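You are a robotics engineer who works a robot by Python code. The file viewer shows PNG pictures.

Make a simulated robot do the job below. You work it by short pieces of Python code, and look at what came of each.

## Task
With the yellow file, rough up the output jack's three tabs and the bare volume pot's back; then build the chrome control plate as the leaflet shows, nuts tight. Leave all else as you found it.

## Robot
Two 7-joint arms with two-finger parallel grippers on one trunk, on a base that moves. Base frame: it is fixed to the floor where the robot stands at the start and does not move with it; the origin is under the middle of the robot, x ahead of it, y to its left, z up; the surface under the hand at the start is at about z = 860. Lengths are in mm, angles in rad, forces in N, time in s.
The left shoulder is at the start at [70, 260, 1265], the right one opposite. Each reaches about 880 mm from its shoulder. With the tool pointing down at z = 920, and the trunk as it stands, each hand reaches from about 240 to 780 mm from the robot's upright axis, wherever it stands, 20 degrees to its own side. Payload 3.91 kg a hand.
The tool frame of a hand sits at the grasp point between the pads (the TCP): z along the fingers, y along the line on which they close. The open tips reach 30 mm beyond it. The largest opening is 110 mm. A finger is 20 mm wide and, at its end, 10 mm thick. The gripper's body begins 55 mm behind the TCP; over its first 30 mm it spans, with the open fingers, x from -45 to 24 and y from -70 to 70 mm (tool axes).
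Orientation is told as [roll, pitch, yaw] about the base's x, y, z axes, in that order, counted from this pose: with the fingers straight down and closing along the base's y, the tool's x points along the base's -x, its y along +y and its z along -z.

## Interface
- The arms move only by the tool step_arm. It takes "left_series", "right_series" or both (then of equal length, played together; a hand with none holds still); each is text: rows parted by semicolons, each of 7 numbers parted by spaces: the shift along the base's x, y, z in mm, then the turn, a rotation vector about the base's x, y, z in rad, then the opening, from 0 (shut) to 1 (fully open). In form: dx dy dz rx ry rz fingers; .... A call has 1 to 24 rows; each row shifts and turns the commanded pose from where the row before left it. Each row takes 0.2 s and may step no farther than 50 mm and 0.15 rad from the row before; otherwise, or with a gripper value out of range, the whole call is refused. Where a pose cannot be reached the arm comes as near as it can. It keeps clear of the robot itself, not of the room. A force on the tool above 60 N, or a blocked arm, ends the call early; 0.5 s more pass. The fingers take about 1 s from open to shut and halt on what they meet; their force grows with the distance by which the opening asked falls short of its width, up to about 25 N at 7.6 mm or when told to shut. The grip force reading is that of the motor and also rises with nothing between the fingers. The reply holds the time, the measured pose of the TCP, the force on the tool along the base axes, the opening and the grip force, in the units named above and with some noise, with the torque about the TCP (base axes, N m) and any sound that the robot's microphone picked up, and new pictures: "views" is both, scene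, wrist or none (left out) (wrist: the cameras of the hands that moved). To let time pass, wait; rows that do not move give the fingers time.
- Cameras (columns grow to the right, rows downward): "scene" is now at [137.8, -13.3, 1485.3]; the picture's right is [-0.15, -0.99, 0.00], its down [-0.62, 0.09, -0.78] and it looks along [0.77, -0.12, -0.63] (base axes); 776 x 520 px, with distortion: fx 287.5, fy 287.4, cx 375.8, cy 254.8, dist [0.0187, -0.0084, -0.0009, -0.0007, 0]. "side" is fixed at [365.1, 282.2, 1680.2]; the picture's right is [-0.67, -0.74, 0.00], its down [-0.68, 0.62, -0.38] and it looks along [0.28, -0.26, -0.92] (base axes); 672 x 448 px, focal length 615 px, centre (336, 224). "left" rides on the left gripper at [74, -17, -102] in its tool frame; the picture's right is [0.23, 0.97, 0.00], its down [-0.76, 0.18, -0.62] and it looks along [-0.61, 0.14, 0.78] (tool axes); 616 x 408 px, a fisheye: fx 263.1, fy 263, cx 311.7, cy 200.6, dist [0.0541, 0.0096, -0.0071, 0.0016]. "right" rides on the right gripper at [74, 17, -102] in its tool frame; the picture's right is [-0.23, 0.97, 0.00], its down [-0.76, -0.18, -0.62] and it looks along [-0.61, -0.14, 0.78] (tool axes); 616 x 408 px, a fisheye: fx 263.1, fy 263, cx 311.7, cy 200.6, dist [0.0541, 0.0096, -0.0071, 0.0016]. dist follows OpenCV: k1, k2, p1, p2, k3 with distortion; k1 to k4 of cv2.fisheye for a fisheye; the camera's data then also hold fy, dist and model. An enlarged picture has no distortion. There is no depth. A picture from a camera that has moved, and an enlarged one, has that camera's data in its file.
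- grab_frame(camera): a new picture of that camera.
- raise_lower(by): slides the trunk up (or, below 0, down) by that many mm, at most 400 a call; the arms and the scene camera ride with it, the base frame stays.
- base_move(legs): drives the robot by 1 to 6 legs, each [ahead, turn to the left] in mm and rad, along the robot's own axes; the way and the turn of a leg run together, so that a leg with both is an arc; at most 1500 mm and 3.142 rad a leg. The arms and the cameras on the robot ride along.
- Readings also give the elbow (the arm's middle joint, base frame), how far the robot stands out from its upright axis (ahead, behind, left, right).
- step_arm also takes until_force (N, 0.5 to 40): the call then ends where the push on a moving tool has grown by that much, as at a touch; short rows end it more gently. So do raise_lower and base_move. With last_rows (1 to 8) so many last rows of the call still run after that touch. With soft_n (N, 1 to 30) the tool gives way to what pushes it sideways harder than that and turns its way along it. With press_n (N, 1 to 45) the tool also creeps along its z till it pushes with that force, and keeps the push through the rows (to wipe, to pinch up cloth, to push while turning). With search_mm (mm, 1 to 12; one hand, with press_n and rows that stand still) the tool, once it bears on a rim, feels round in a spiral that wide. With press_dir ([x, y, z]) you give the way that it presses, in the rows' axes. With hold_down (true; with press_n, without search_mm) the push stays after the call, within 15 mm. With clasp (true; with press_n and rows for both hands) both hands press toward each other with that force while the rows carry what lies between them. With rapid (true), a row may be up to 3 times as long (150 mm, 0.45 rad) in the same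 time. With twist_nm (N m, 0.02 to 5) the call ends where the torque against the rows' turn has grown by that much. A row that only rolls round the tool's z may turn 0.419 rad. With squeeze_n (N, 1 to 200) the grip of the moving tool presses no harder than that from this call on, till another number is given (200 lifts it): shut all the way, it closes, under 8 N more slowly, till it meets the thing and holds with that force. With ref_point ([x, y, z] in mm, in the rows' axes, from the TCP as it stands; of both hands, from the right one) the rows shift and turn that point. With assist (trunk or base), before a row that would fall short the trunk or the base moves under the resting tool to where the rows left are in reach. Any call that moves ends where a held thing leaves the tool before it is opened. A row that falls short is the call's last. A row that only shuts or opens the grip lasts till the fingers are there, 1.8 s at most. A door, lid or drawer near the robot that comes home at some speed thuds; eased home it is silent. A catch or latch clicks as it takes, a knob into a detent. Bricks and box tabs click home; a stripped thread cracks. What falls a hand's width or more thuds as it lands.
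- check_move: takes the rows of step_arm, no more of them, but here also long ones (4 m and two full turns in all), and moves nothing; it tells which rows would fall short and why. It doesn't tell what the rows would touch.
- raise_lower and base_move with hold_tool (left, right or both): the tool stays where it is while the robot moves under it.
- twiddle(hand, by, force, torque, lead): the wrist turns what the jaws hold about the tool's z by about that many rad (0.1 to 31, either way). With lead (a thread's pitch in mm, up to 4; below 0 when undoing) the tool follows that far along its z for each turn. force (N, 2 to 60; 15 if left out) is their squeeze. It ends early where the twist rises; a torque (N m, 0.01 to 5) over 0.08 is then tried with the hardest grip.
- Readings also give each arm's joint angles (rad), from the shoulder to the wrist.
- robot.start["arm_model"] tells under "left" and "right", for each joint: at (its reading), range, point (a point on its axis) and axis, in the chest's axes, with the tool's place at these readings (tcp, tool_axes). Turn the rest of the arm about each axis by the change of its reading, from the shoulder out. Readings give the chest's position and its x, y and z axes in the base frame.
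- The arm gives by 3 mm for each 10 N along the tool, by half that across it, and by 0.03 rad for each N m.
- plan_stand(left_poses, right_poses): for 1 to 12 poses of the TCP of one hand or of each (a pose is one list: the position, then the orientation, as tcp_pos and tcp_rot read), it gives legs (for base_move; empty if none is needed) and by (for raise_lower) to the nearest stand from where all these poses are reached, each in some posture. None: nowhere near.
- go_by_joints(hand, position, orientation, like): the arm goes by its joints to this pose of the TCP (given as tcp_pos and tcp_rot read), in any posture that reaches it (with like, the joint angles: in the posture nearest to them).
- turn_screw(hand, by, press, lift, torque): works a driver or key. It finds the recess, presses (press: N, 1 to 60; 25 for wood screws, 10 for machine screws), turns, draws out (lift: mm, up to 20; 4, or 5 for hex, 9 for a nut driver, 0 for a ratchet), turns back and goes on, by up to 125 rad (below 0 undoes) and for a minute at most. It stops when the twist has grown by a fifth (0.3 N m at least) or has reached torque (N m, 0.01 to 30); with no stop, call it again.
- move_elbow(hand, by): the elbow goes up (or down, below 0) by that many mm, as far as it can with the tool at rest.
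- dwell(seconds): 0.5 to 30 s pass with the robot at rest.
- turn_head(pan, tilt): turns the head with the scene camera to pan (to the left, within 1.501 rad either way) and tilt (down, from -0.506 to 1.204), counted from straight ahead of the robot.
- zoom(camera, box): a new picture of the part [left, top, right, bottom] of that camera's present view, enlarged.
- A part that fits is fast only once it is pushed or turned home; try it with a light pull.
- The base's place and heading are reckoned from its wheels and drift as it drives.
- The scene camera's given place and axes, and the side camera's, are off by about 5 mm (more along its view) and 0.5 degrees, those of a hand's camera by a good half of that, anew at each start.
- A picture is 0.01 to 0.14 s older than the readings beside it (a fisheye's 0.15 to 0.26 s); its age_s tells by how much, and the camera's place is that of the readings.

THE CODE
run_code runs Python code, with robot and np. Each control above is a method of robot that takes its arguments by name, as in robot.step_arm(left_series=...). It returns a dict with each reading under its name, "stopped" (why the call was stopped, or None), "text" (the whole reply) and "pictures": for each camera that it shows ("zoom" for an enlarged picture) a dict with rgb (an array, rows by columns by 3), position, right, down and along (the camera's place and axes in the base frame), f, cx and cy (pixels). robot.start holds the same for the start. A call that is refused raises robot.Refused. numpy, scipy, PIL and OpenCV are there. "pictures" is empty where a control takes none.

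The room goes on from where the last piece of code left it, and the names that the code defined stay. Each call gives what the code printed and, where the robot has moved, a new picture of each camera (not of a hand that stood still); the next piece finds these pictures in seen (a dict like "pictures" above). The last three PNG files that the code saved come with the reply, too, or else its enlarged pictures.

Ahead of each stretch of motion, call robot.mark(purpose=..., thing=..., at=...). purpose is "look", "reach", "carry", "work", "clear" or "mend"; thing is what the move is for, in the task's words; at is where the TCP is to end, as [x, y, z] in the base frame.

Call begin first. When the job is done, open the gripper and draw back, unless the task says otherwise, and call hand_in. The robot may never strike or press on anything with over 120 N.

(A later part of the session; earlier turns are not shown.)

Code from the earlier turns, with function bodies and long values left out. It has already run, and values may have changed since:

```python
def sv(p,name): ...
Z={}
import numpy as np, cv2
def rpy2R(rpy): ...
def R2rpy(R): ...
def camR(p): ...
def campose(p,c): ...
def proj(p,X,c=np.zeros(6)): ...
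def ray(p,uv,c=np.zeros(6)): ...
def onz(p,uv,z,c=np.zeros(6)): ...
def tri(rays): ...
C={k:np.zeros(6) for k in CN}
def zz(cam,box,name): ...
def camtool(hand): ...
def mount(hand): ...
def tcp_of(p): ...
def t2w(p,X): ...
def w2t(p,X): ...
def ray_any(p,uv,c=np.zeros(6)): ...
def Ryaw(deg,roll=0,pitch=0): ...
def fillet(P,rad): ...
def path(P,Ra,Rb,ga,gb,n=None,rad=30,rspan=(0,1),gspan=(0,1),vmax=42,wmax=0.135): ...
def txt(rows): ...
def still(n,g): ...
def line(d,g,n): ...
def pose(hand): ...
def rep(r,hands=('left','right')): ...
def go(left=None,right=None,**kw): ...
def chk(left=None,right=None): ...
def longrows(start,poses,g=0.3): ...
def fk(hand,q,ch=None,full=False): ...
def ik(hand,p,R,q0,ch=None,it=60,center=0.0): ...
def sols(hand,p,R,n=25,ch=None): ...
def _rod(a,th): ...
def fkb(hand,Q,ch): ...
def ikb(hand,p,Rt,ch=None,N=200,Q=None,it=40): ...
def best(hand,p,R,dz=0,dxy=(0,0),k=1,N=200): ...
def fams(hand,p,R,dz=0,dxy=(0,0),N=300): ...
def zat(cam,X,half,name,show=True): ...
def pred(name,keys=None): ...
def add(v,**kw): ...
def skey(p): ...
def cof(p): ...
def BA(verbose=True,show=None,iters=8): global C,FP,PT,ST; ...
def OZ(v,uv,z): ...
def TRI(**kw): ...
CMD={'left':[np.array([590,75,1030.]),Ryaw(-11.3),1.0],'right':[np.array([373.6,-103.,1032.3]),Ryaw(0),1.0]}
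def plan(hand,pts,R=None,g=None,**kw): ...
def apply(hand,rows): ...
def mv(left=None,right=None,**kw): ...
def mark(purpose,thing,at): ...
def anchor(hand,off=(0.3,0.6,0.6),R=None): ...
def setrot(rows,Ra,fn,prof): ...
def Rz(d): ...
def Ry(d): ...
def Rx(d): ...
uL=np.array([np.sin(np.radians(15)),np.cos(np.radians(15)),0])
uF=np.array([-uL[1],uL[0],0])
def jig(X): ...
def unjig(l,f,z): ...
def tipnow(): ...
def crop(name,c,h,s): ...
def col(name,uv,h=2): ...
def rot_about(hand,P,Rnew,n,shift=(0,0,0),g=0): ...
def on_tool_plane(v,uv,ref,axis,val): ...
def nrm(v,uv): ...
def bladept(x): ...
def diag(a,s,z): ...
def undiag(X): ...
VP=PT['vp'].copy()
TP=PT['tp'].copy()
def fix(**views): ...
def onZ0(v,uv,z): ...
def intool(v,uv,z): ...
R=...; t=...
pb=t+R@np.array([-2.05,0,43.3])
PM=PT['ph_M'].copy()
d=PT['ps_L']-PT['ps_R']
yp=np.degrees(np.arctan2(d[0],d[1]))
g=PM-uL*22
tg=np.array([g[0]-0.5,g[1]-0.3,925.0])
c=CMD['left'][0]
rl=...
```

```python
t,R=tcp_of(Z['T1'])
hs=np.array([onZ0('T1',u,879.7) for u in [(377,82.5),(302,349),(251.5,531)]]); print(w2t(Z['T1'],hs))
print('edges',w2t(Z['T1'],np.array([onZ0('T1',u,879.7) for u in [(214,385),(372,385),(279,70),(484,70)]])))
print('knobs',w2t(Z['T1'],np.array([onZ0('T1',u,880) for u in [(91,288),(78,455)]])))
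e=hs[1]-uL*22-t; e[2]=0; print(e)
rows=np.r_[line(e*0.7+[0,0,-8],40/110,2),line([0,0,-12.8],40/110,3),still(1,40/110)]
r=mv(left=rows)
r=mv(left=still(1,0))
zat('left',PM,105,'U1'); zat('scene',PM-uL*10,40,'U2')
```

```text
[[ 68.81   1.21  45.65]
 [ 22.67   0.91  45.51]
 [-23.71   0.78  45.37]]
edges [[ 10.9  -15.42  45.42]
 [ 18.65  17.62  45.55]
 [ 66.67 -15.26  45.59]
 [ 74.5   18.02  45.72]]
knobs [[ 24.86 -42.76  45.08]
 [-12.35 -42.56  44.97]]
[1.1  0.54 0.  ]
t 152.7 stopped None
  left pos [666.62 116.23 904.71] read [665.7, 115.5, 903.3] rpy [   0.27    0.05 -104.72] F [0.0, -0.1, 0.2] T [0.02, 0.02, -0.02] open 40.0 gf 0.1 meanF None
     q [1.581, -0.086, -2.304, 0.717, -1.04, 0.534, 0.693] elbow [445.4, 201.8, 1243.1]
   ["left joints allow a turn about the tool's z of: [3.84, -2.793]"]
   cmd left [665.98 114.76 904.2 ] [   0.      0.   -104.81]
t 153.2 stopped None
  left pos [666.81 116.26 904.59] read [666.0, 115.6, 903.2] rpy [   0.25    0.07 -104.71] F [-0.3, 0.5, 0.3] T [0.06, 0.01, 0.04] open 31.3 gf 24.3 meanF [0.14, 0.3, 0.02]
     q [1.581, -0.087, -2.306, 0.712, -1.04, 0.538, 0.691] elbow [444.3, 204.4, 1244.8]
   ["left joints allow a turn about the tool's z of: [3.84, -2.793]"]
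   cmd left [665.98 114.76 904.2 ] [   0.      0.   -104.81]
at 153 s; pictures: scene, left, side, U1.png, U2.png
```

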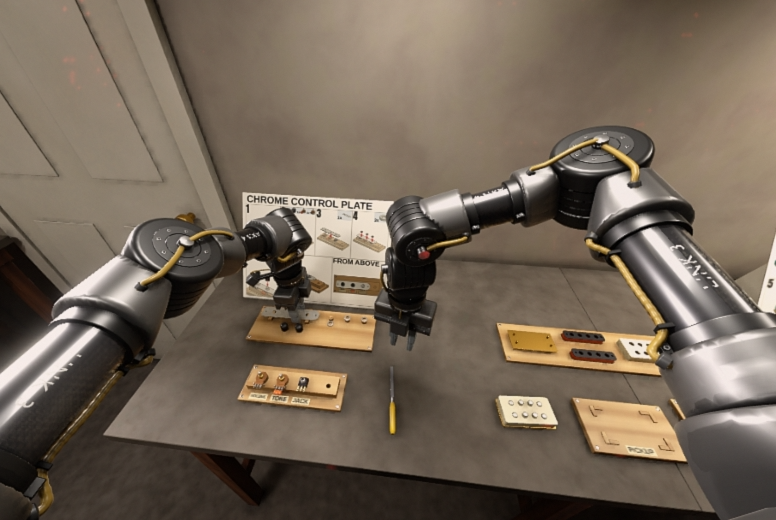

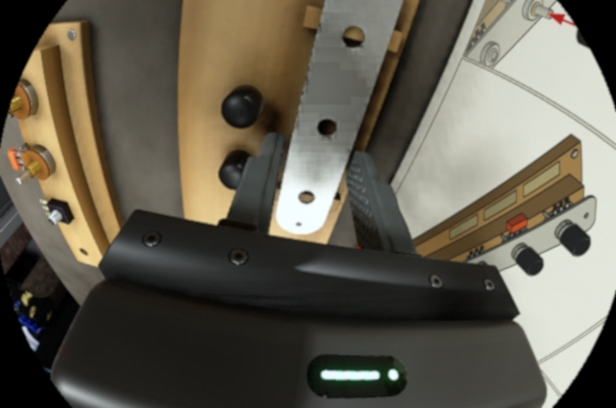

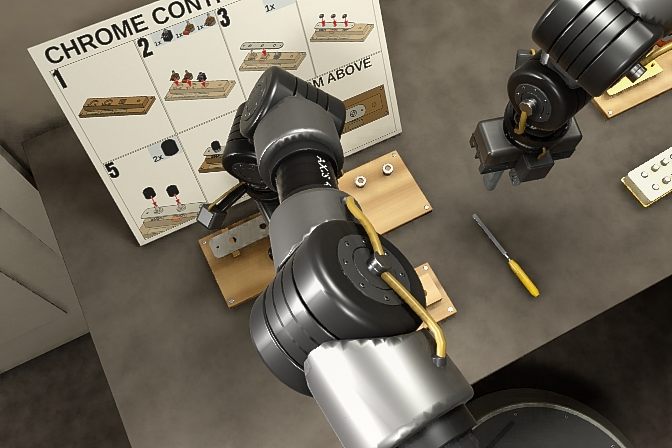

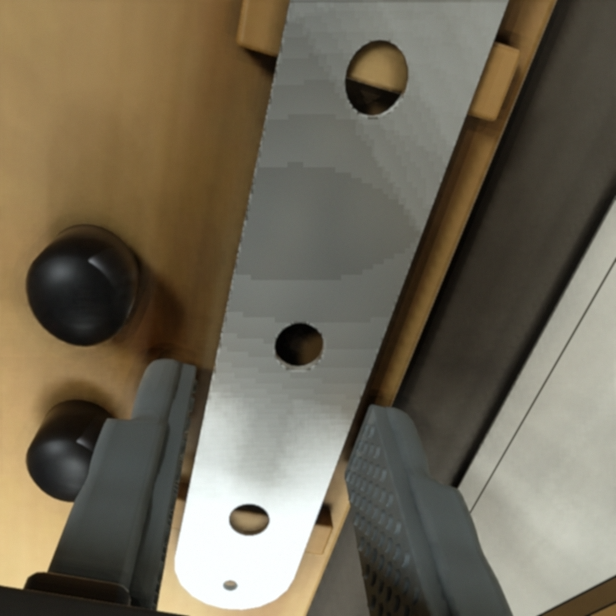

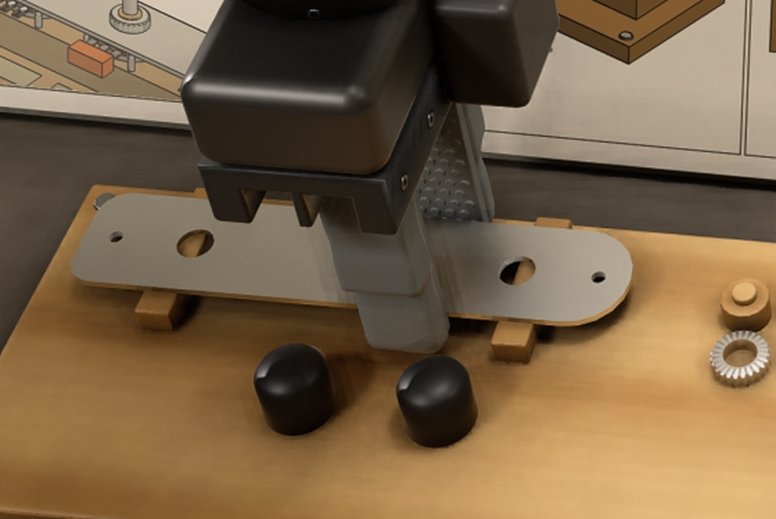

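```python
c=CMD['left'][0]; RL=Ryaw(-105)
tg=TP-uL*22+[-0.4,-0.5,0]; tg[2]=941.8
rl=np.r_[plan('left',[[c[0],c[1],957],[tg[0],tg[1],957],tg],R=RL,n=13,rad=[28,14]),still(3,0)]
chk(left=rl); mark('carry','chrome control plate',[tg[0],tg[1],921])
r=mv(left=rl)
zat('left',TP+uL*4+[0,0,28],110,'V1'); zat('scene',unjig(46,5,905),48,'V2'); zat('left',unjig(46,-25,880),110,'V3'); pred('V1')
```

```text
every row is in reach
t 156.5 stopped None
  left pos [469.31 116.11 942.06] read [469.4, 114.1, 941.3] rpy [   0.18    0.08 -104.62] F [0.2, 0.1, -0.1] T [0.0, -0.02, 0.01] open 31.3 gf 25.0 meanF [0.24, 0.23, -0.76]
     q [1.684, 0.265, -1.955, 1.878, -1.199, -0.005, 1.335] elbow [443.2, 334.7, 1292.0]
   ["left joints allow a turn about the tool's z of: [4.363, -1.571]"]
   cmd left [470.41 114.16 941.8 ] [   0.    0. -105.]
V1 {'J_NR': (117.6, 604.2), 'hole': (207.9, 600.1), 'jp_FL': (280.0, 458.9), 'jp_FR': (264.5, 508.6), 'jp_NR': (205.1, 496.5), 'jp_NL': (216.7, 445.5), 'vp': (338.2, 126.1), 'tp': (280.7, 333.5), 'jc_NR': (597.1, 567.7), 'jt_L': (590.1, 522.3), 'jt_M': (579.1, 538.4), 'jt_R': (568.5, 553.9), 'pin1': (291.9, 38.1), 'pin2': (263.2, 169.1), 'pin3': (237.8, 283.5), 'pin4': (218.9, 369.3), 'k_NL': (576.1, 614.8), 'kt_L': (543.8, 608.5), 'T_L': (181.2, 454.5), 'T_M': (177.4, 473.7), 'T_R': (173.7, 492.4), 'K_FL': (276.9, 473.4), 'K_FR': (261.9, 520.9), 'K_NR': (203.4, 508.9), 'K_NL': (214.5, 461.1), 'K_top': (239.9, 509.9)}
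at 157 s; pictures: scene, left, side, V1.png, V2.png, V3.png
```

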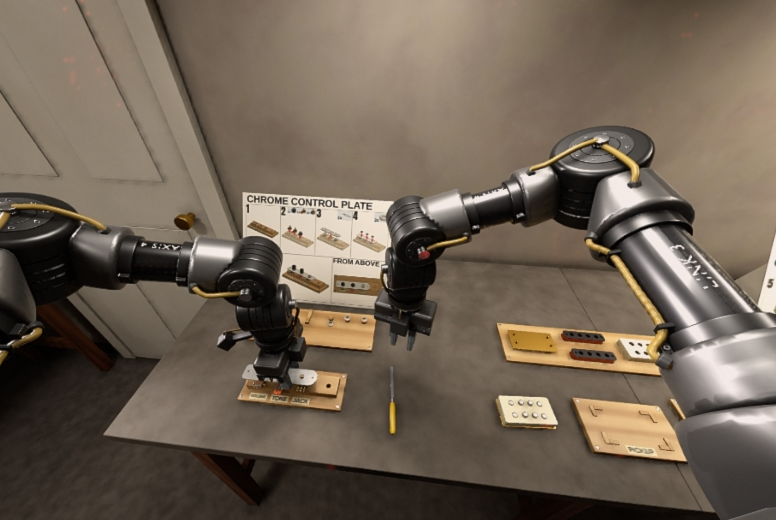

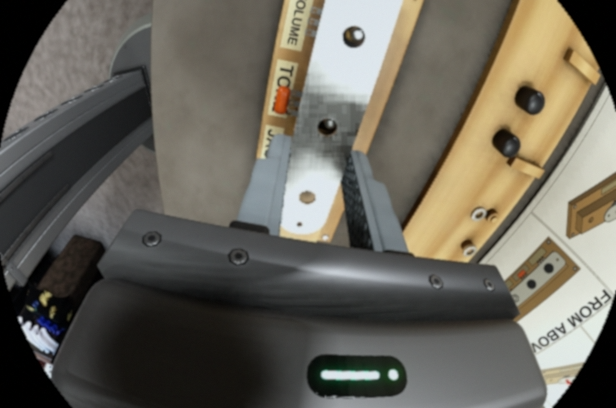

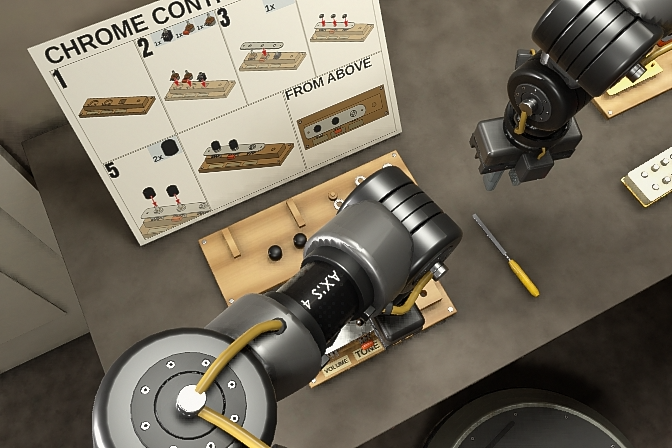

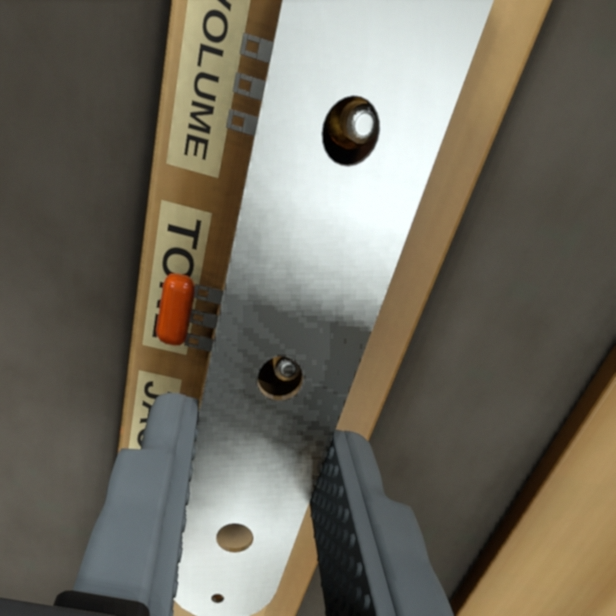

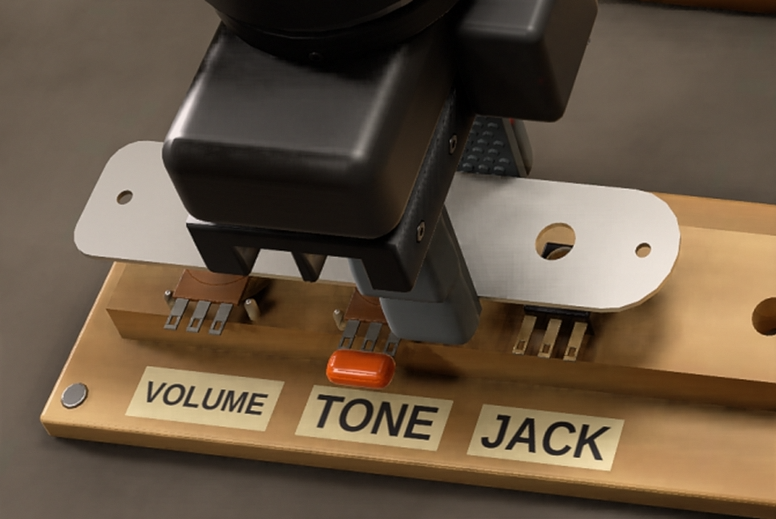

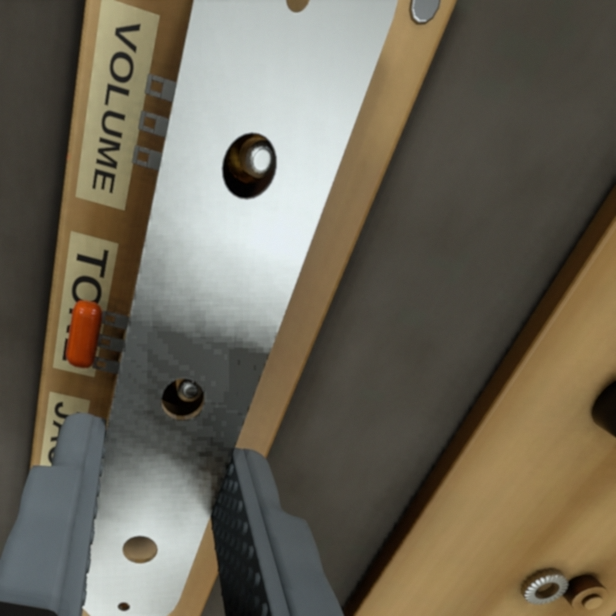

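```python
zat('left',VP+[0,0,28],28,'W1'); zat('left',TP+[0,0,28],24,'W2')
print('bushing tops from scene', [jig(OZ('T2',u,z)) for u,z in [((213,188),912.3),((385,208),912.3),((562,244),902.2),((223,212),901.8),((393,234),901.8)]], jig(OZ('T2',(182,148),870)),jig(PT['J_FL']),jig(OZ('T2',(74,379),870)),jig(PT['J_NL']))
```

```text
bushing tops from scene [array([ 92.58,  -0.74, 912.3 ]), array([ 45.87,  -0.45, 912.3 ]), array([  0.41,  -1.2 , 902.2 ]), array([ 92.19,   0.06, 901.8 ]), array([ 45.39,   0.9 , 901.8 ])] [126.93 -32.96 870.  ] [126.92 -33.49 870.01] [126.76  32.92 870.  ] [127.05  32.71 870.05]
at 157 s; pictures: W1.png, W2.png
```

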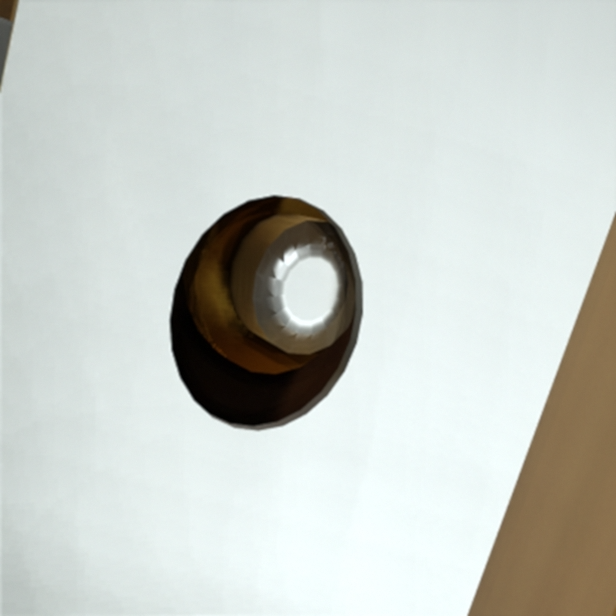

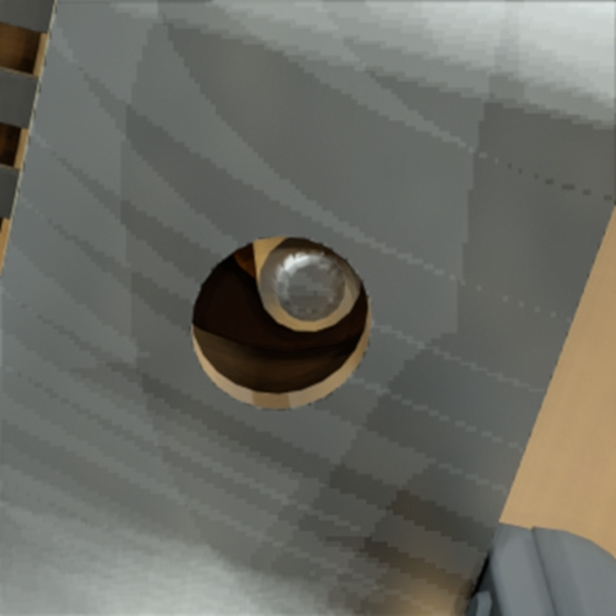

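```python
t,R=tcp_of(Z['W1'])
h1=onZ0('W1',(267,313),t[2]-24.9); s1=onZ0('W1',(310,289),912.7); h2=onZ0('W2',(281.5,323),t[2]-24.9); s2=onZ0('W2',(309,285),912.7)
print(w2t(Z['W1'],np.array([h1,h2]))); print(jig(s1)-jig(h1),jig(s2)-jig(h2),jig(s1),jig(s2))
d=(s1-h1+s2-h2)/2; d[2]=0
rows=np.r_[line(d+[0,0,-0.5],0,1),line([0,0,-9],0,3),still(3,0)]
r=mv(left=rows,until_force=4)
zat('left',VP+[0,0,20],28,'W3'); zat('left',TP+[0,0,20],24,'W4'); zat('scene',unjig(0,0,903),16,'W5')
```

```text
[[67.53  0.06 24.99]
 [21.32  0.04 24.93]]
[ 1.48 -2.62 -4.46] [ 0.86 -1.64 -4.46] [ 94.38  -0.77 912.7 ] [ 47.55  -0.09 912.7 ]
t 158.1 stopped None
  left pos [472.56 114.69 932.76] read [471.4, 113.5, 931.4] rpy [   0.25    0.09 -104.6 ] F [0.4, -0.4, -1.1] T [0.02, 0.02, 0.02] open 31.3 gf 25.4 meanF [0.26, 0.03, -0.81]
     q [1.667, 0.26, -1.963, 1.855, -1.192, -0.017, 1.318] elbow [442.4, 330.1, 1286.9]
   ["left joints allow a turn about the tool's z of: [4.363, -1.745]"]
   cmd left [472.77 114.73 932.3 ] [   0.    0. -105.]
at 158 s; pictures: scene, left, side, W3.png, W4.png, W5.png
```

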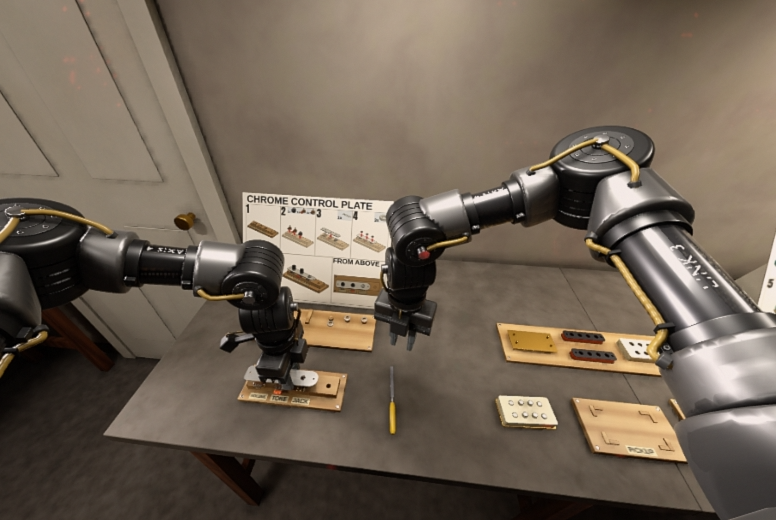

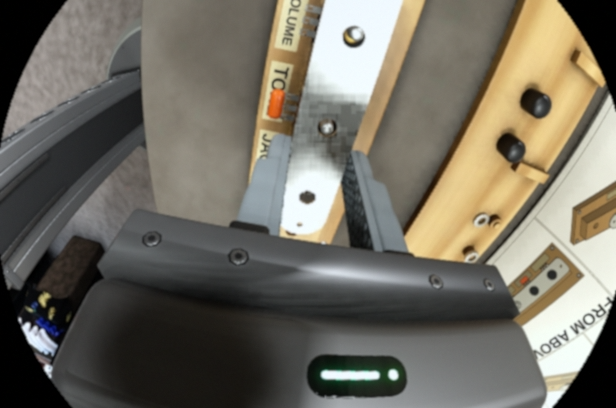

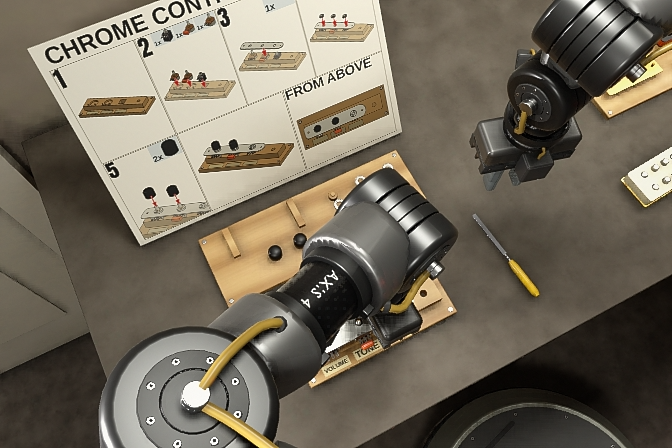

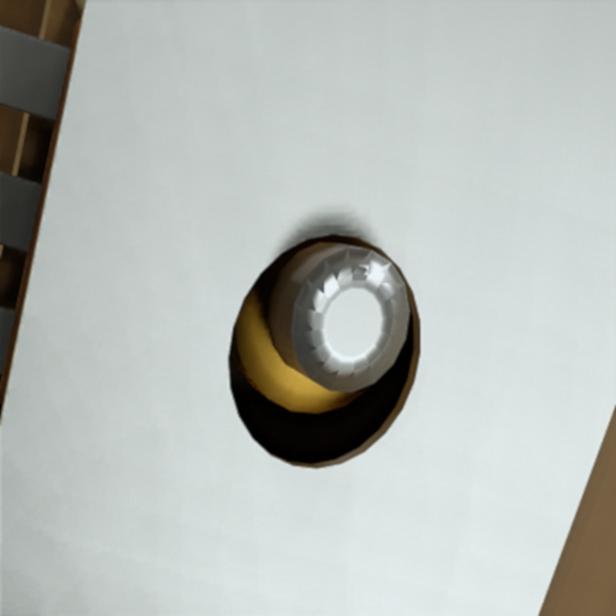

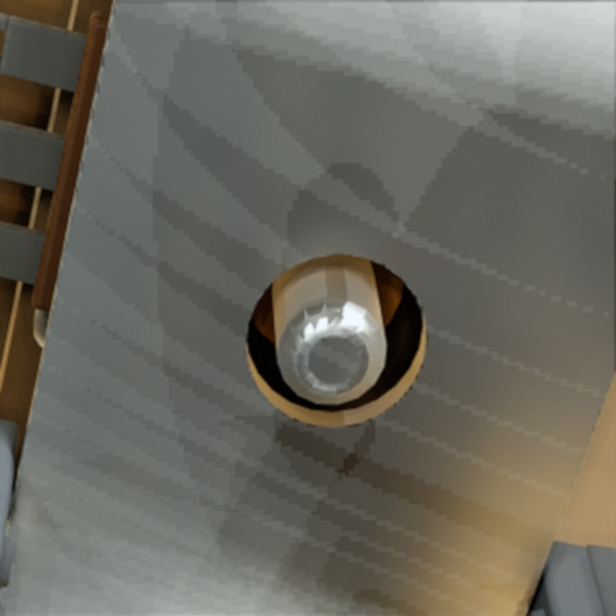

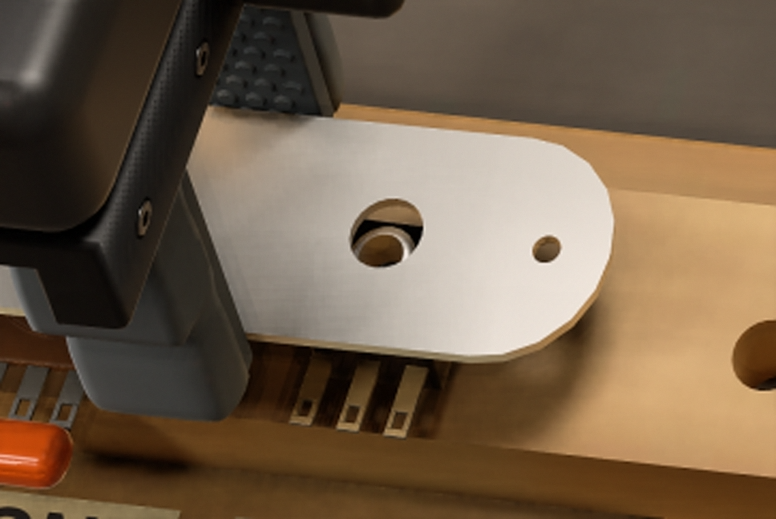

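```python
t,R=tcp_of(Z['W3']); zp=t[2]-24.9
h1=onZ0('W3',(325,351),zp); s1=onZ0('W3',(355,323),912.7); b1=onZ0('W3',(315,322),902.5); h2=onZ0('W4',(336.5,340),zp); s2=onZ0('W4',(331,362),912.7)
print('vol',jig(s1)-jig(h1),jig(b1)-jig(h1),'tone',jig(s2)-jig(h2))
h3=OZ('W5',(386.5,233),zp-0.4); s3=OZ('W5',(383,257),902.1); print('jack',jig(s3)-jig(h3),jig(h3),jig(s3))
```

```text
vol [ 1.56 -0.3   4.84] [ 1.    0.13 -5.36] tone [0.6  0.74 4.84]
jack [ 1.11  0.78 -5.36] [ -0.98  -1.19 907.46] [  0.14  -0.42 902.1 ]
at 158 s; pictures: none, as the robot has not moved
```

```python
rows=np.r_[line(uL*1.0+uF*0.55+[0,0,-1],0,1),still(1,0),line([0,0,-12],0,10)]
rows[0,5]=np.radians(-0.5)
r=mv(left=rows,until_force=4)
zat('left',VP+[0,0,14],28,'W6'); zat('left',TP+[0,0,14],24,'W7'); zat('scene',unjig(30,0,900),40,'W8')
```

```text
t 161.0 stopped stopped in row 12 (left hand): the force on the tool changed by as much as was asked; the commanded pose now lies on the row's line, as far along as the tool got
  left pos [472.6  116.04 924.93] read [472.9, 115.9, 923.7] rpy [   0.16    0.02 -105.33] F [-0.2, -0.3, 0.4] T [0.02, 0.05, 0.0] open 31.3 gf 24.7 meanF None
     q [1.649, 0.262, -1.97, 1.843, -1.185, -0.03, 1.293] elbow [442.4, 332.8, 1280.7]
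   ["left joints allow a turn about the tool's z of: [4.363, -1.745]", "stopped in row 12 (left hand): the force on the tool changed by as much as was asked; the commanded pose now lies on the row's line, as far along as the tool got"]
   cmd left [472.49 115.84 919.3 ] [   0.     0.  -105.5]
at 161 s; pictures: scene, left, side, W6.png, W7.png, W8.png
```

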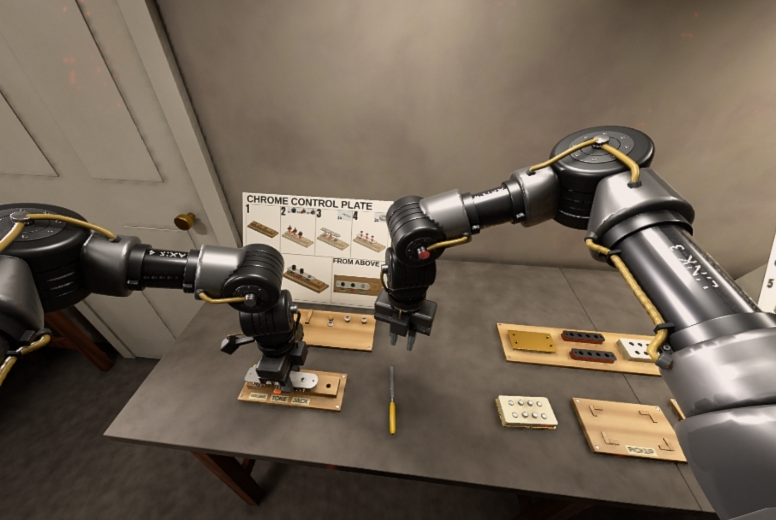

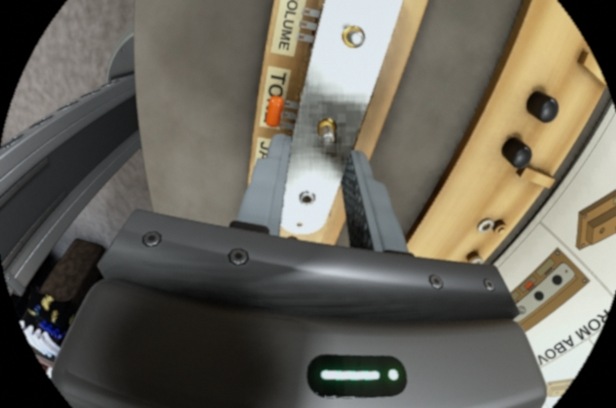

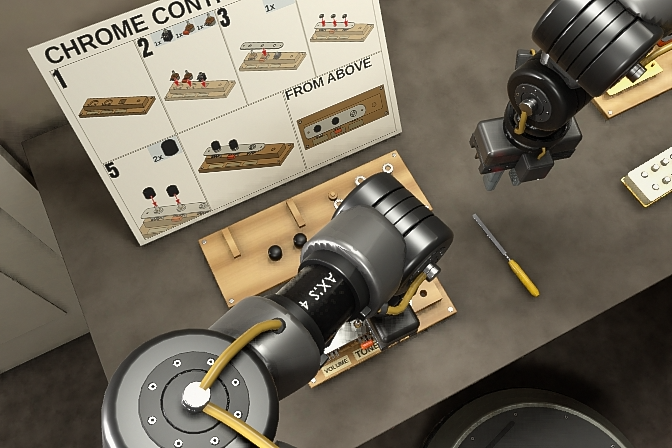

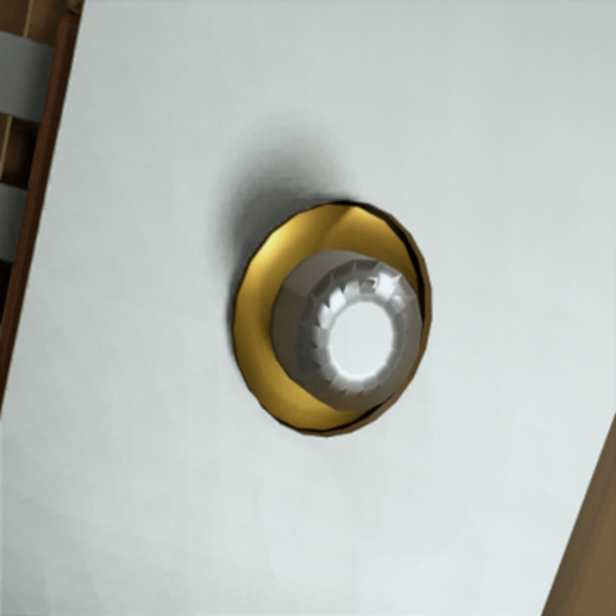

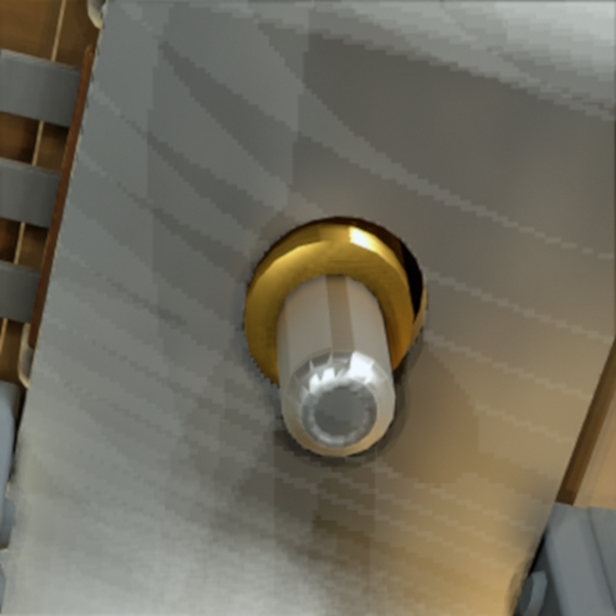

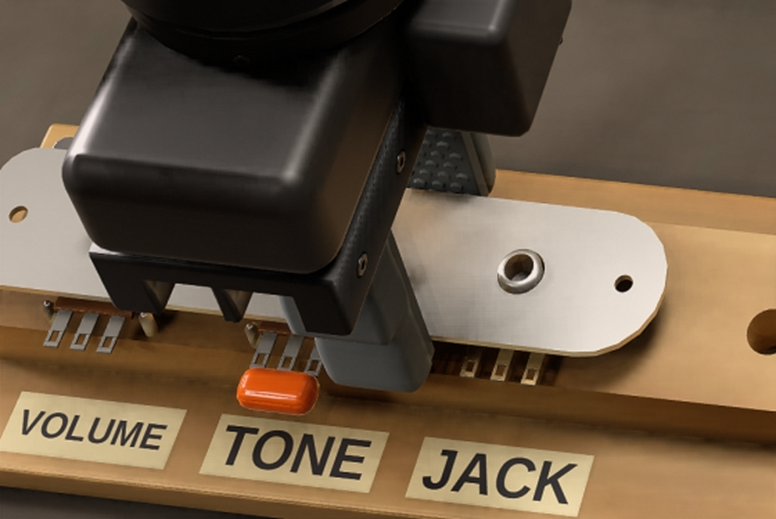

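```python
mark('work','chrome control plate',[472.5,116,921])
r=mv(left=still(8,0),press_n=6)
zat('left',VP+[0,0,14],28,'W9'); zat('left',TP+[0,0,14],24,'WA'); zat('scene',unjig(30,0,900),40,'WB')
```

```text
t 162.7 stopped None
  left pos [472.8  117.16 924.54] read [473.0, 115.8, 923.6] rpy [   0.23    0.1  -105.45] F [-0.8, 0.1, 4.4] T [0.05, 0.1, 0.0] open 31.3 gf 25.0 meanF [-0.43, 0.23, 4.46]
     q [1.649, 0.26, -1.97, 1.841, -1.187, -0.028, 1.292] elbow [440.3, 329.2, 1280.6]
   ["left joints allow a turn about the tool's z of: [4.363, -1.745]"]
   cmd left [472.49 115.84 919.3 ] [   0.     0.  -105.5]
at 163 s; pictures: scene, side, W9.png, WA.png, WB.png
```

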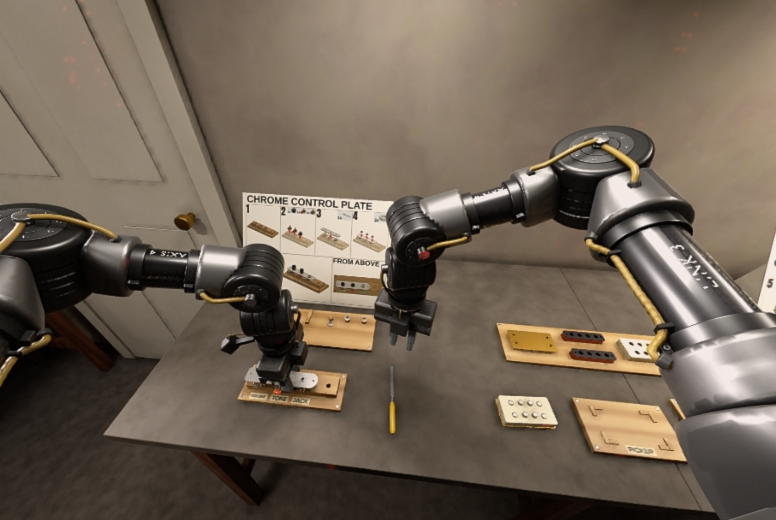

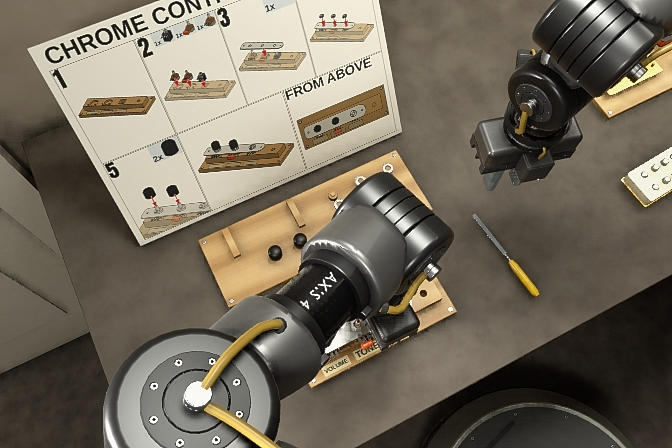

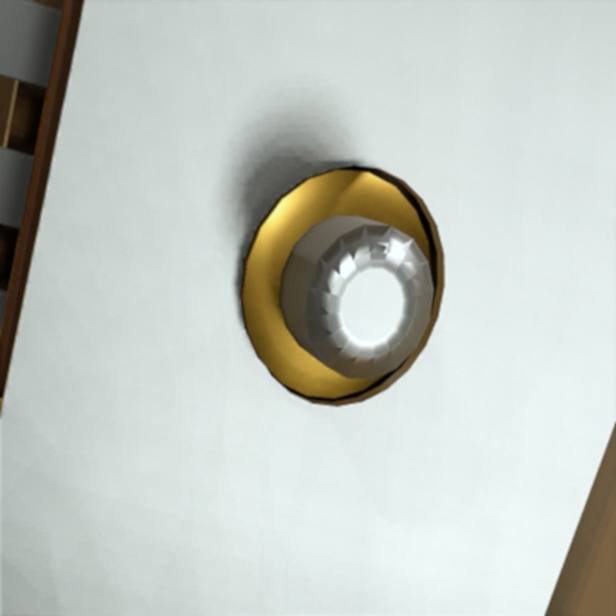

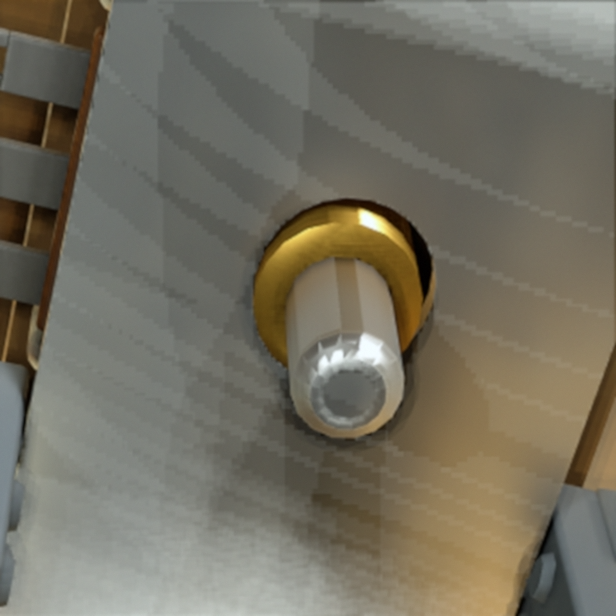

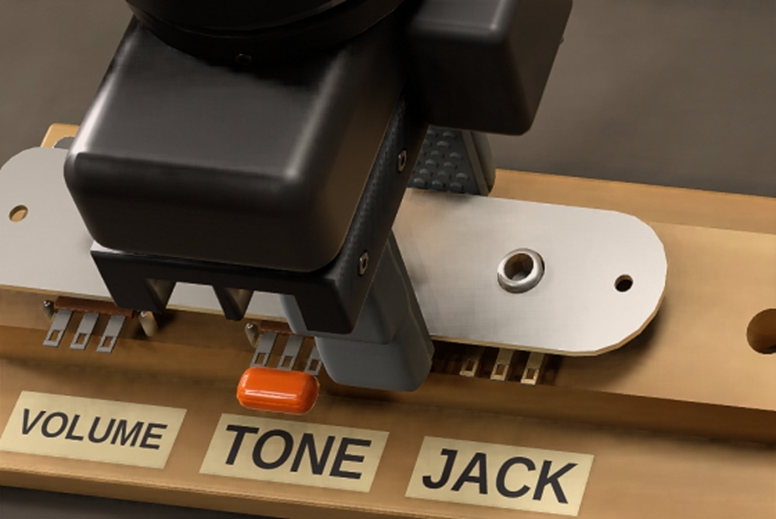

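```python
CMD['left'][0]=np.array([472.5,115.8,923.0])
mark('clear','chrome control plate',[472.5,116,935])
r=mv(left=np.r_[line([0,0,1.0],34/110,1),still(1,39/110),line([0,0,10],39/110,2),still(2,39/110)])
zat('left',VP+[0,0,14],28,'X1'); zat('left',TP+[0,0,14],24,'X2'); zat('scene',unjig(30,0,900),40,'X3')
```

```text
t 164.2 stopped None
  left pos [471.85 117.49 931.91] read [472.0, 116.2, 932.2] rpy [   0.14    0.1  -105.31] F [0.5, -0.3, 0.1] T [0.02, 0.01, 0.0] open 39.1 gf 0.0 meanF [-0.17, -0.14, 0.15]
     q [1.665, 0.267, -1.96, 1.857, -1.197, -0.016, 1.302] elbow [440.4, 328.7, 1286.2]
   ["left joints allow a turn about the tool's z of: [4.363, -1.745]"]
   cmd left [472.5 115.8 934. ] [   0.     0.  -105.5]
at 164 s; pictures: scene, left, side, X1.png, X2.png, X3.png
```

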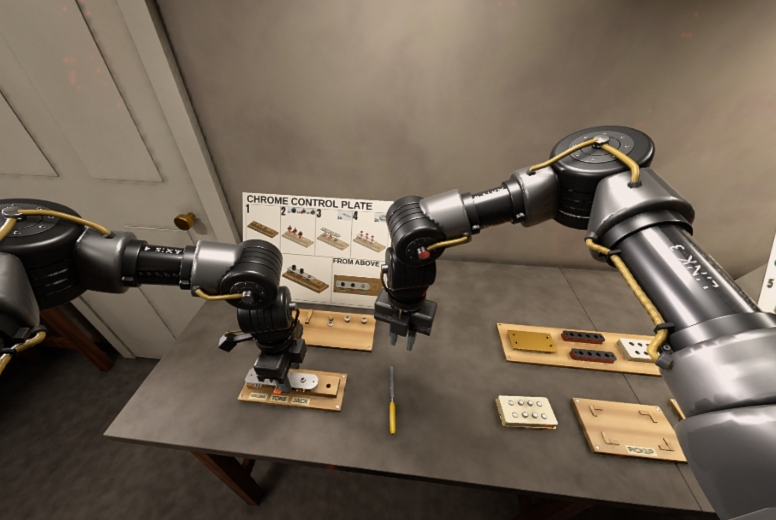

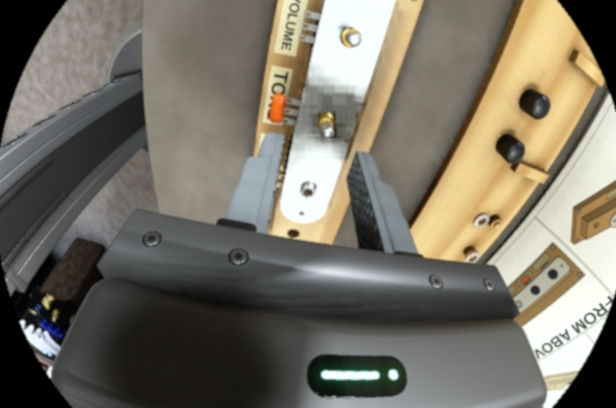

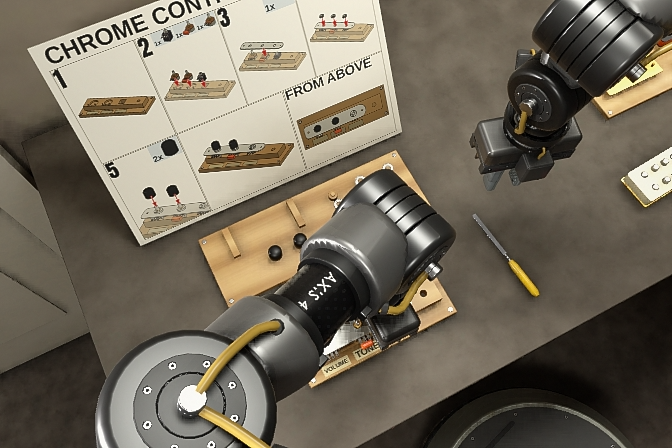

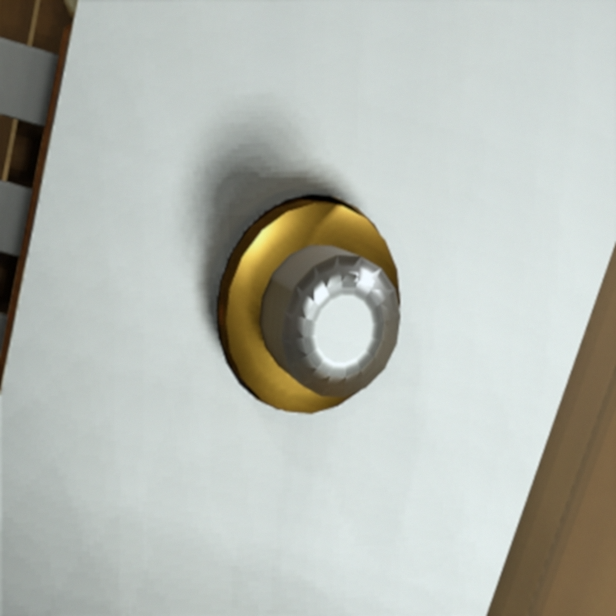

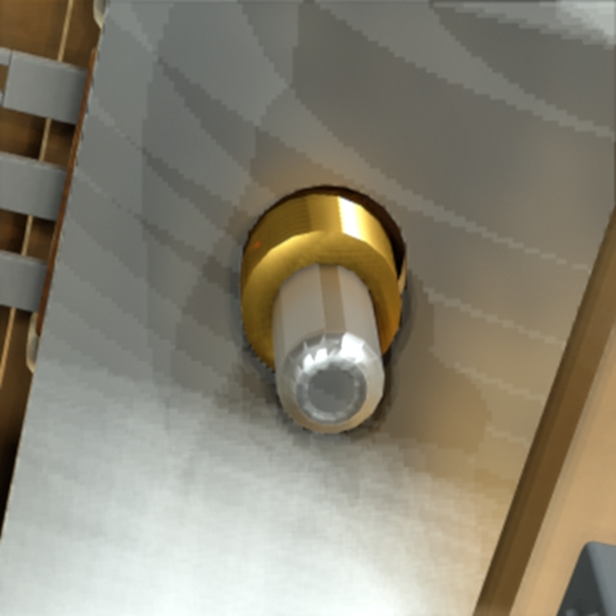

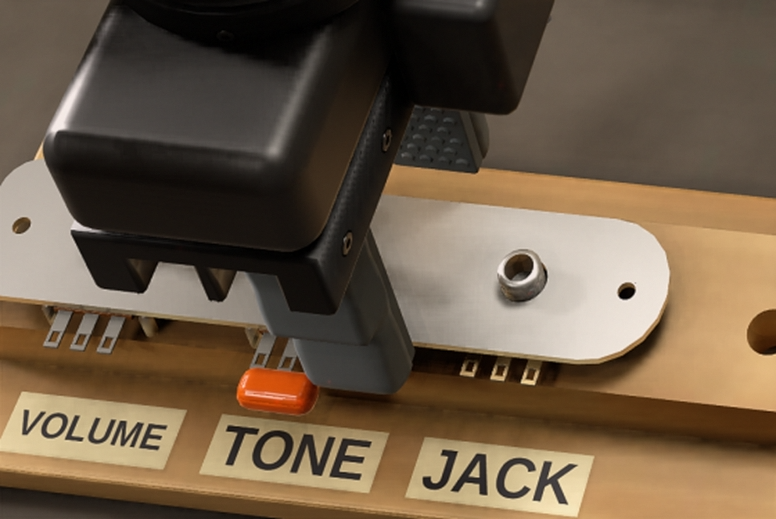

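```python
N2=PT['nut2'].copy(); print(N2,PT['nut1'],PT['nut3'],PT['post1'])
c=CMD['left'][0]; tg=np.array([N2[0]-0.2,N2[1]-0.5,917.0])
rl=np.r_[plan('left',[[c[0],c[1],962],[tg[0],tg[1],955],tg],R=Ryaw(-100),g=24/110,n=12,rad=[18,25],gspan=(.3,.8)),still(3,24/110)]
chk(left=rl)
print(robot.check_move(left_series=txt(np.r_[rl,line([0,0,-8],0.2,1)]))['text'])
```

```text
[631.4  -13.9  881.56] [627.07  31.62 872.9 ] [619.94 -57.34 881.56] [643.14  29.43 879.09]
every row is in reach
every row is in reach
at 164 s; pictures: scene, side
```

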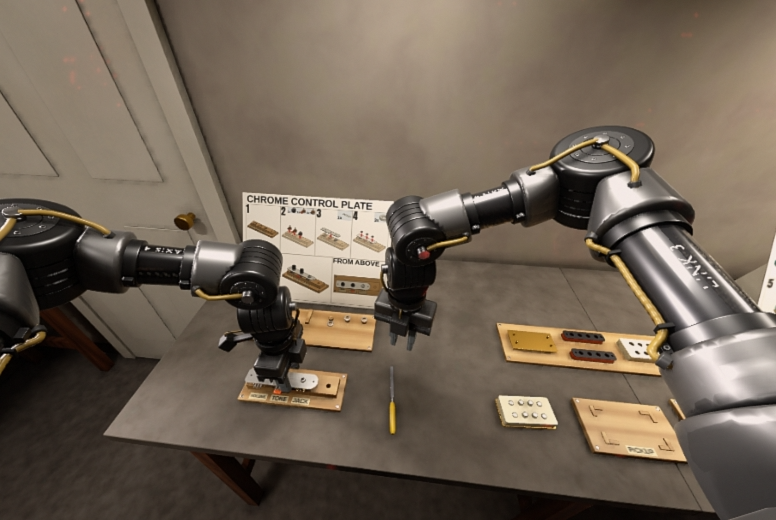

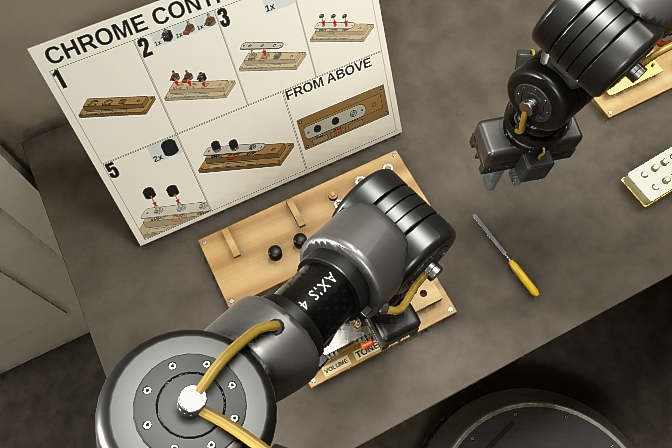

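```python
mark('reach','nut',[N2[0],N2[1],909])
r=mv(left=rl)
zat('left',N2+[0,0,3],36,'Y1'); zat('scene',unjig(46,0,898),44,'Y2'); zat('right',N2,35,'Y3'); pred('Y1')
```

```text
t 167.4 stopped None
  left pos [630.53 -14.27 915.54] read [630.8, -14.3, 915.1] rpy [   0.09   -0.09 -100.29] F [0.7, 0.3, -0.4] T [0.01, -0.02, -0.03] open 24.0 gf 0.0 meanF [0.46, 0.04, -0.06]
     q [1.534, -0.377, -2.311, 0.489, -1.14, 0.606, 0.838] elbow [412.5, 98.1, 1229.6]
   ["left joints allow a turn about the tool's z of: [4.189, -2.269]"]
   cmd left [631.2 -14.4 917. ] [   0.    0. -100.]
Y1 {'nut2': (302.6, 294.4)}
at 167 s; pictures: scene, left, side, Y1.png, Y2.png, Y3.png
```

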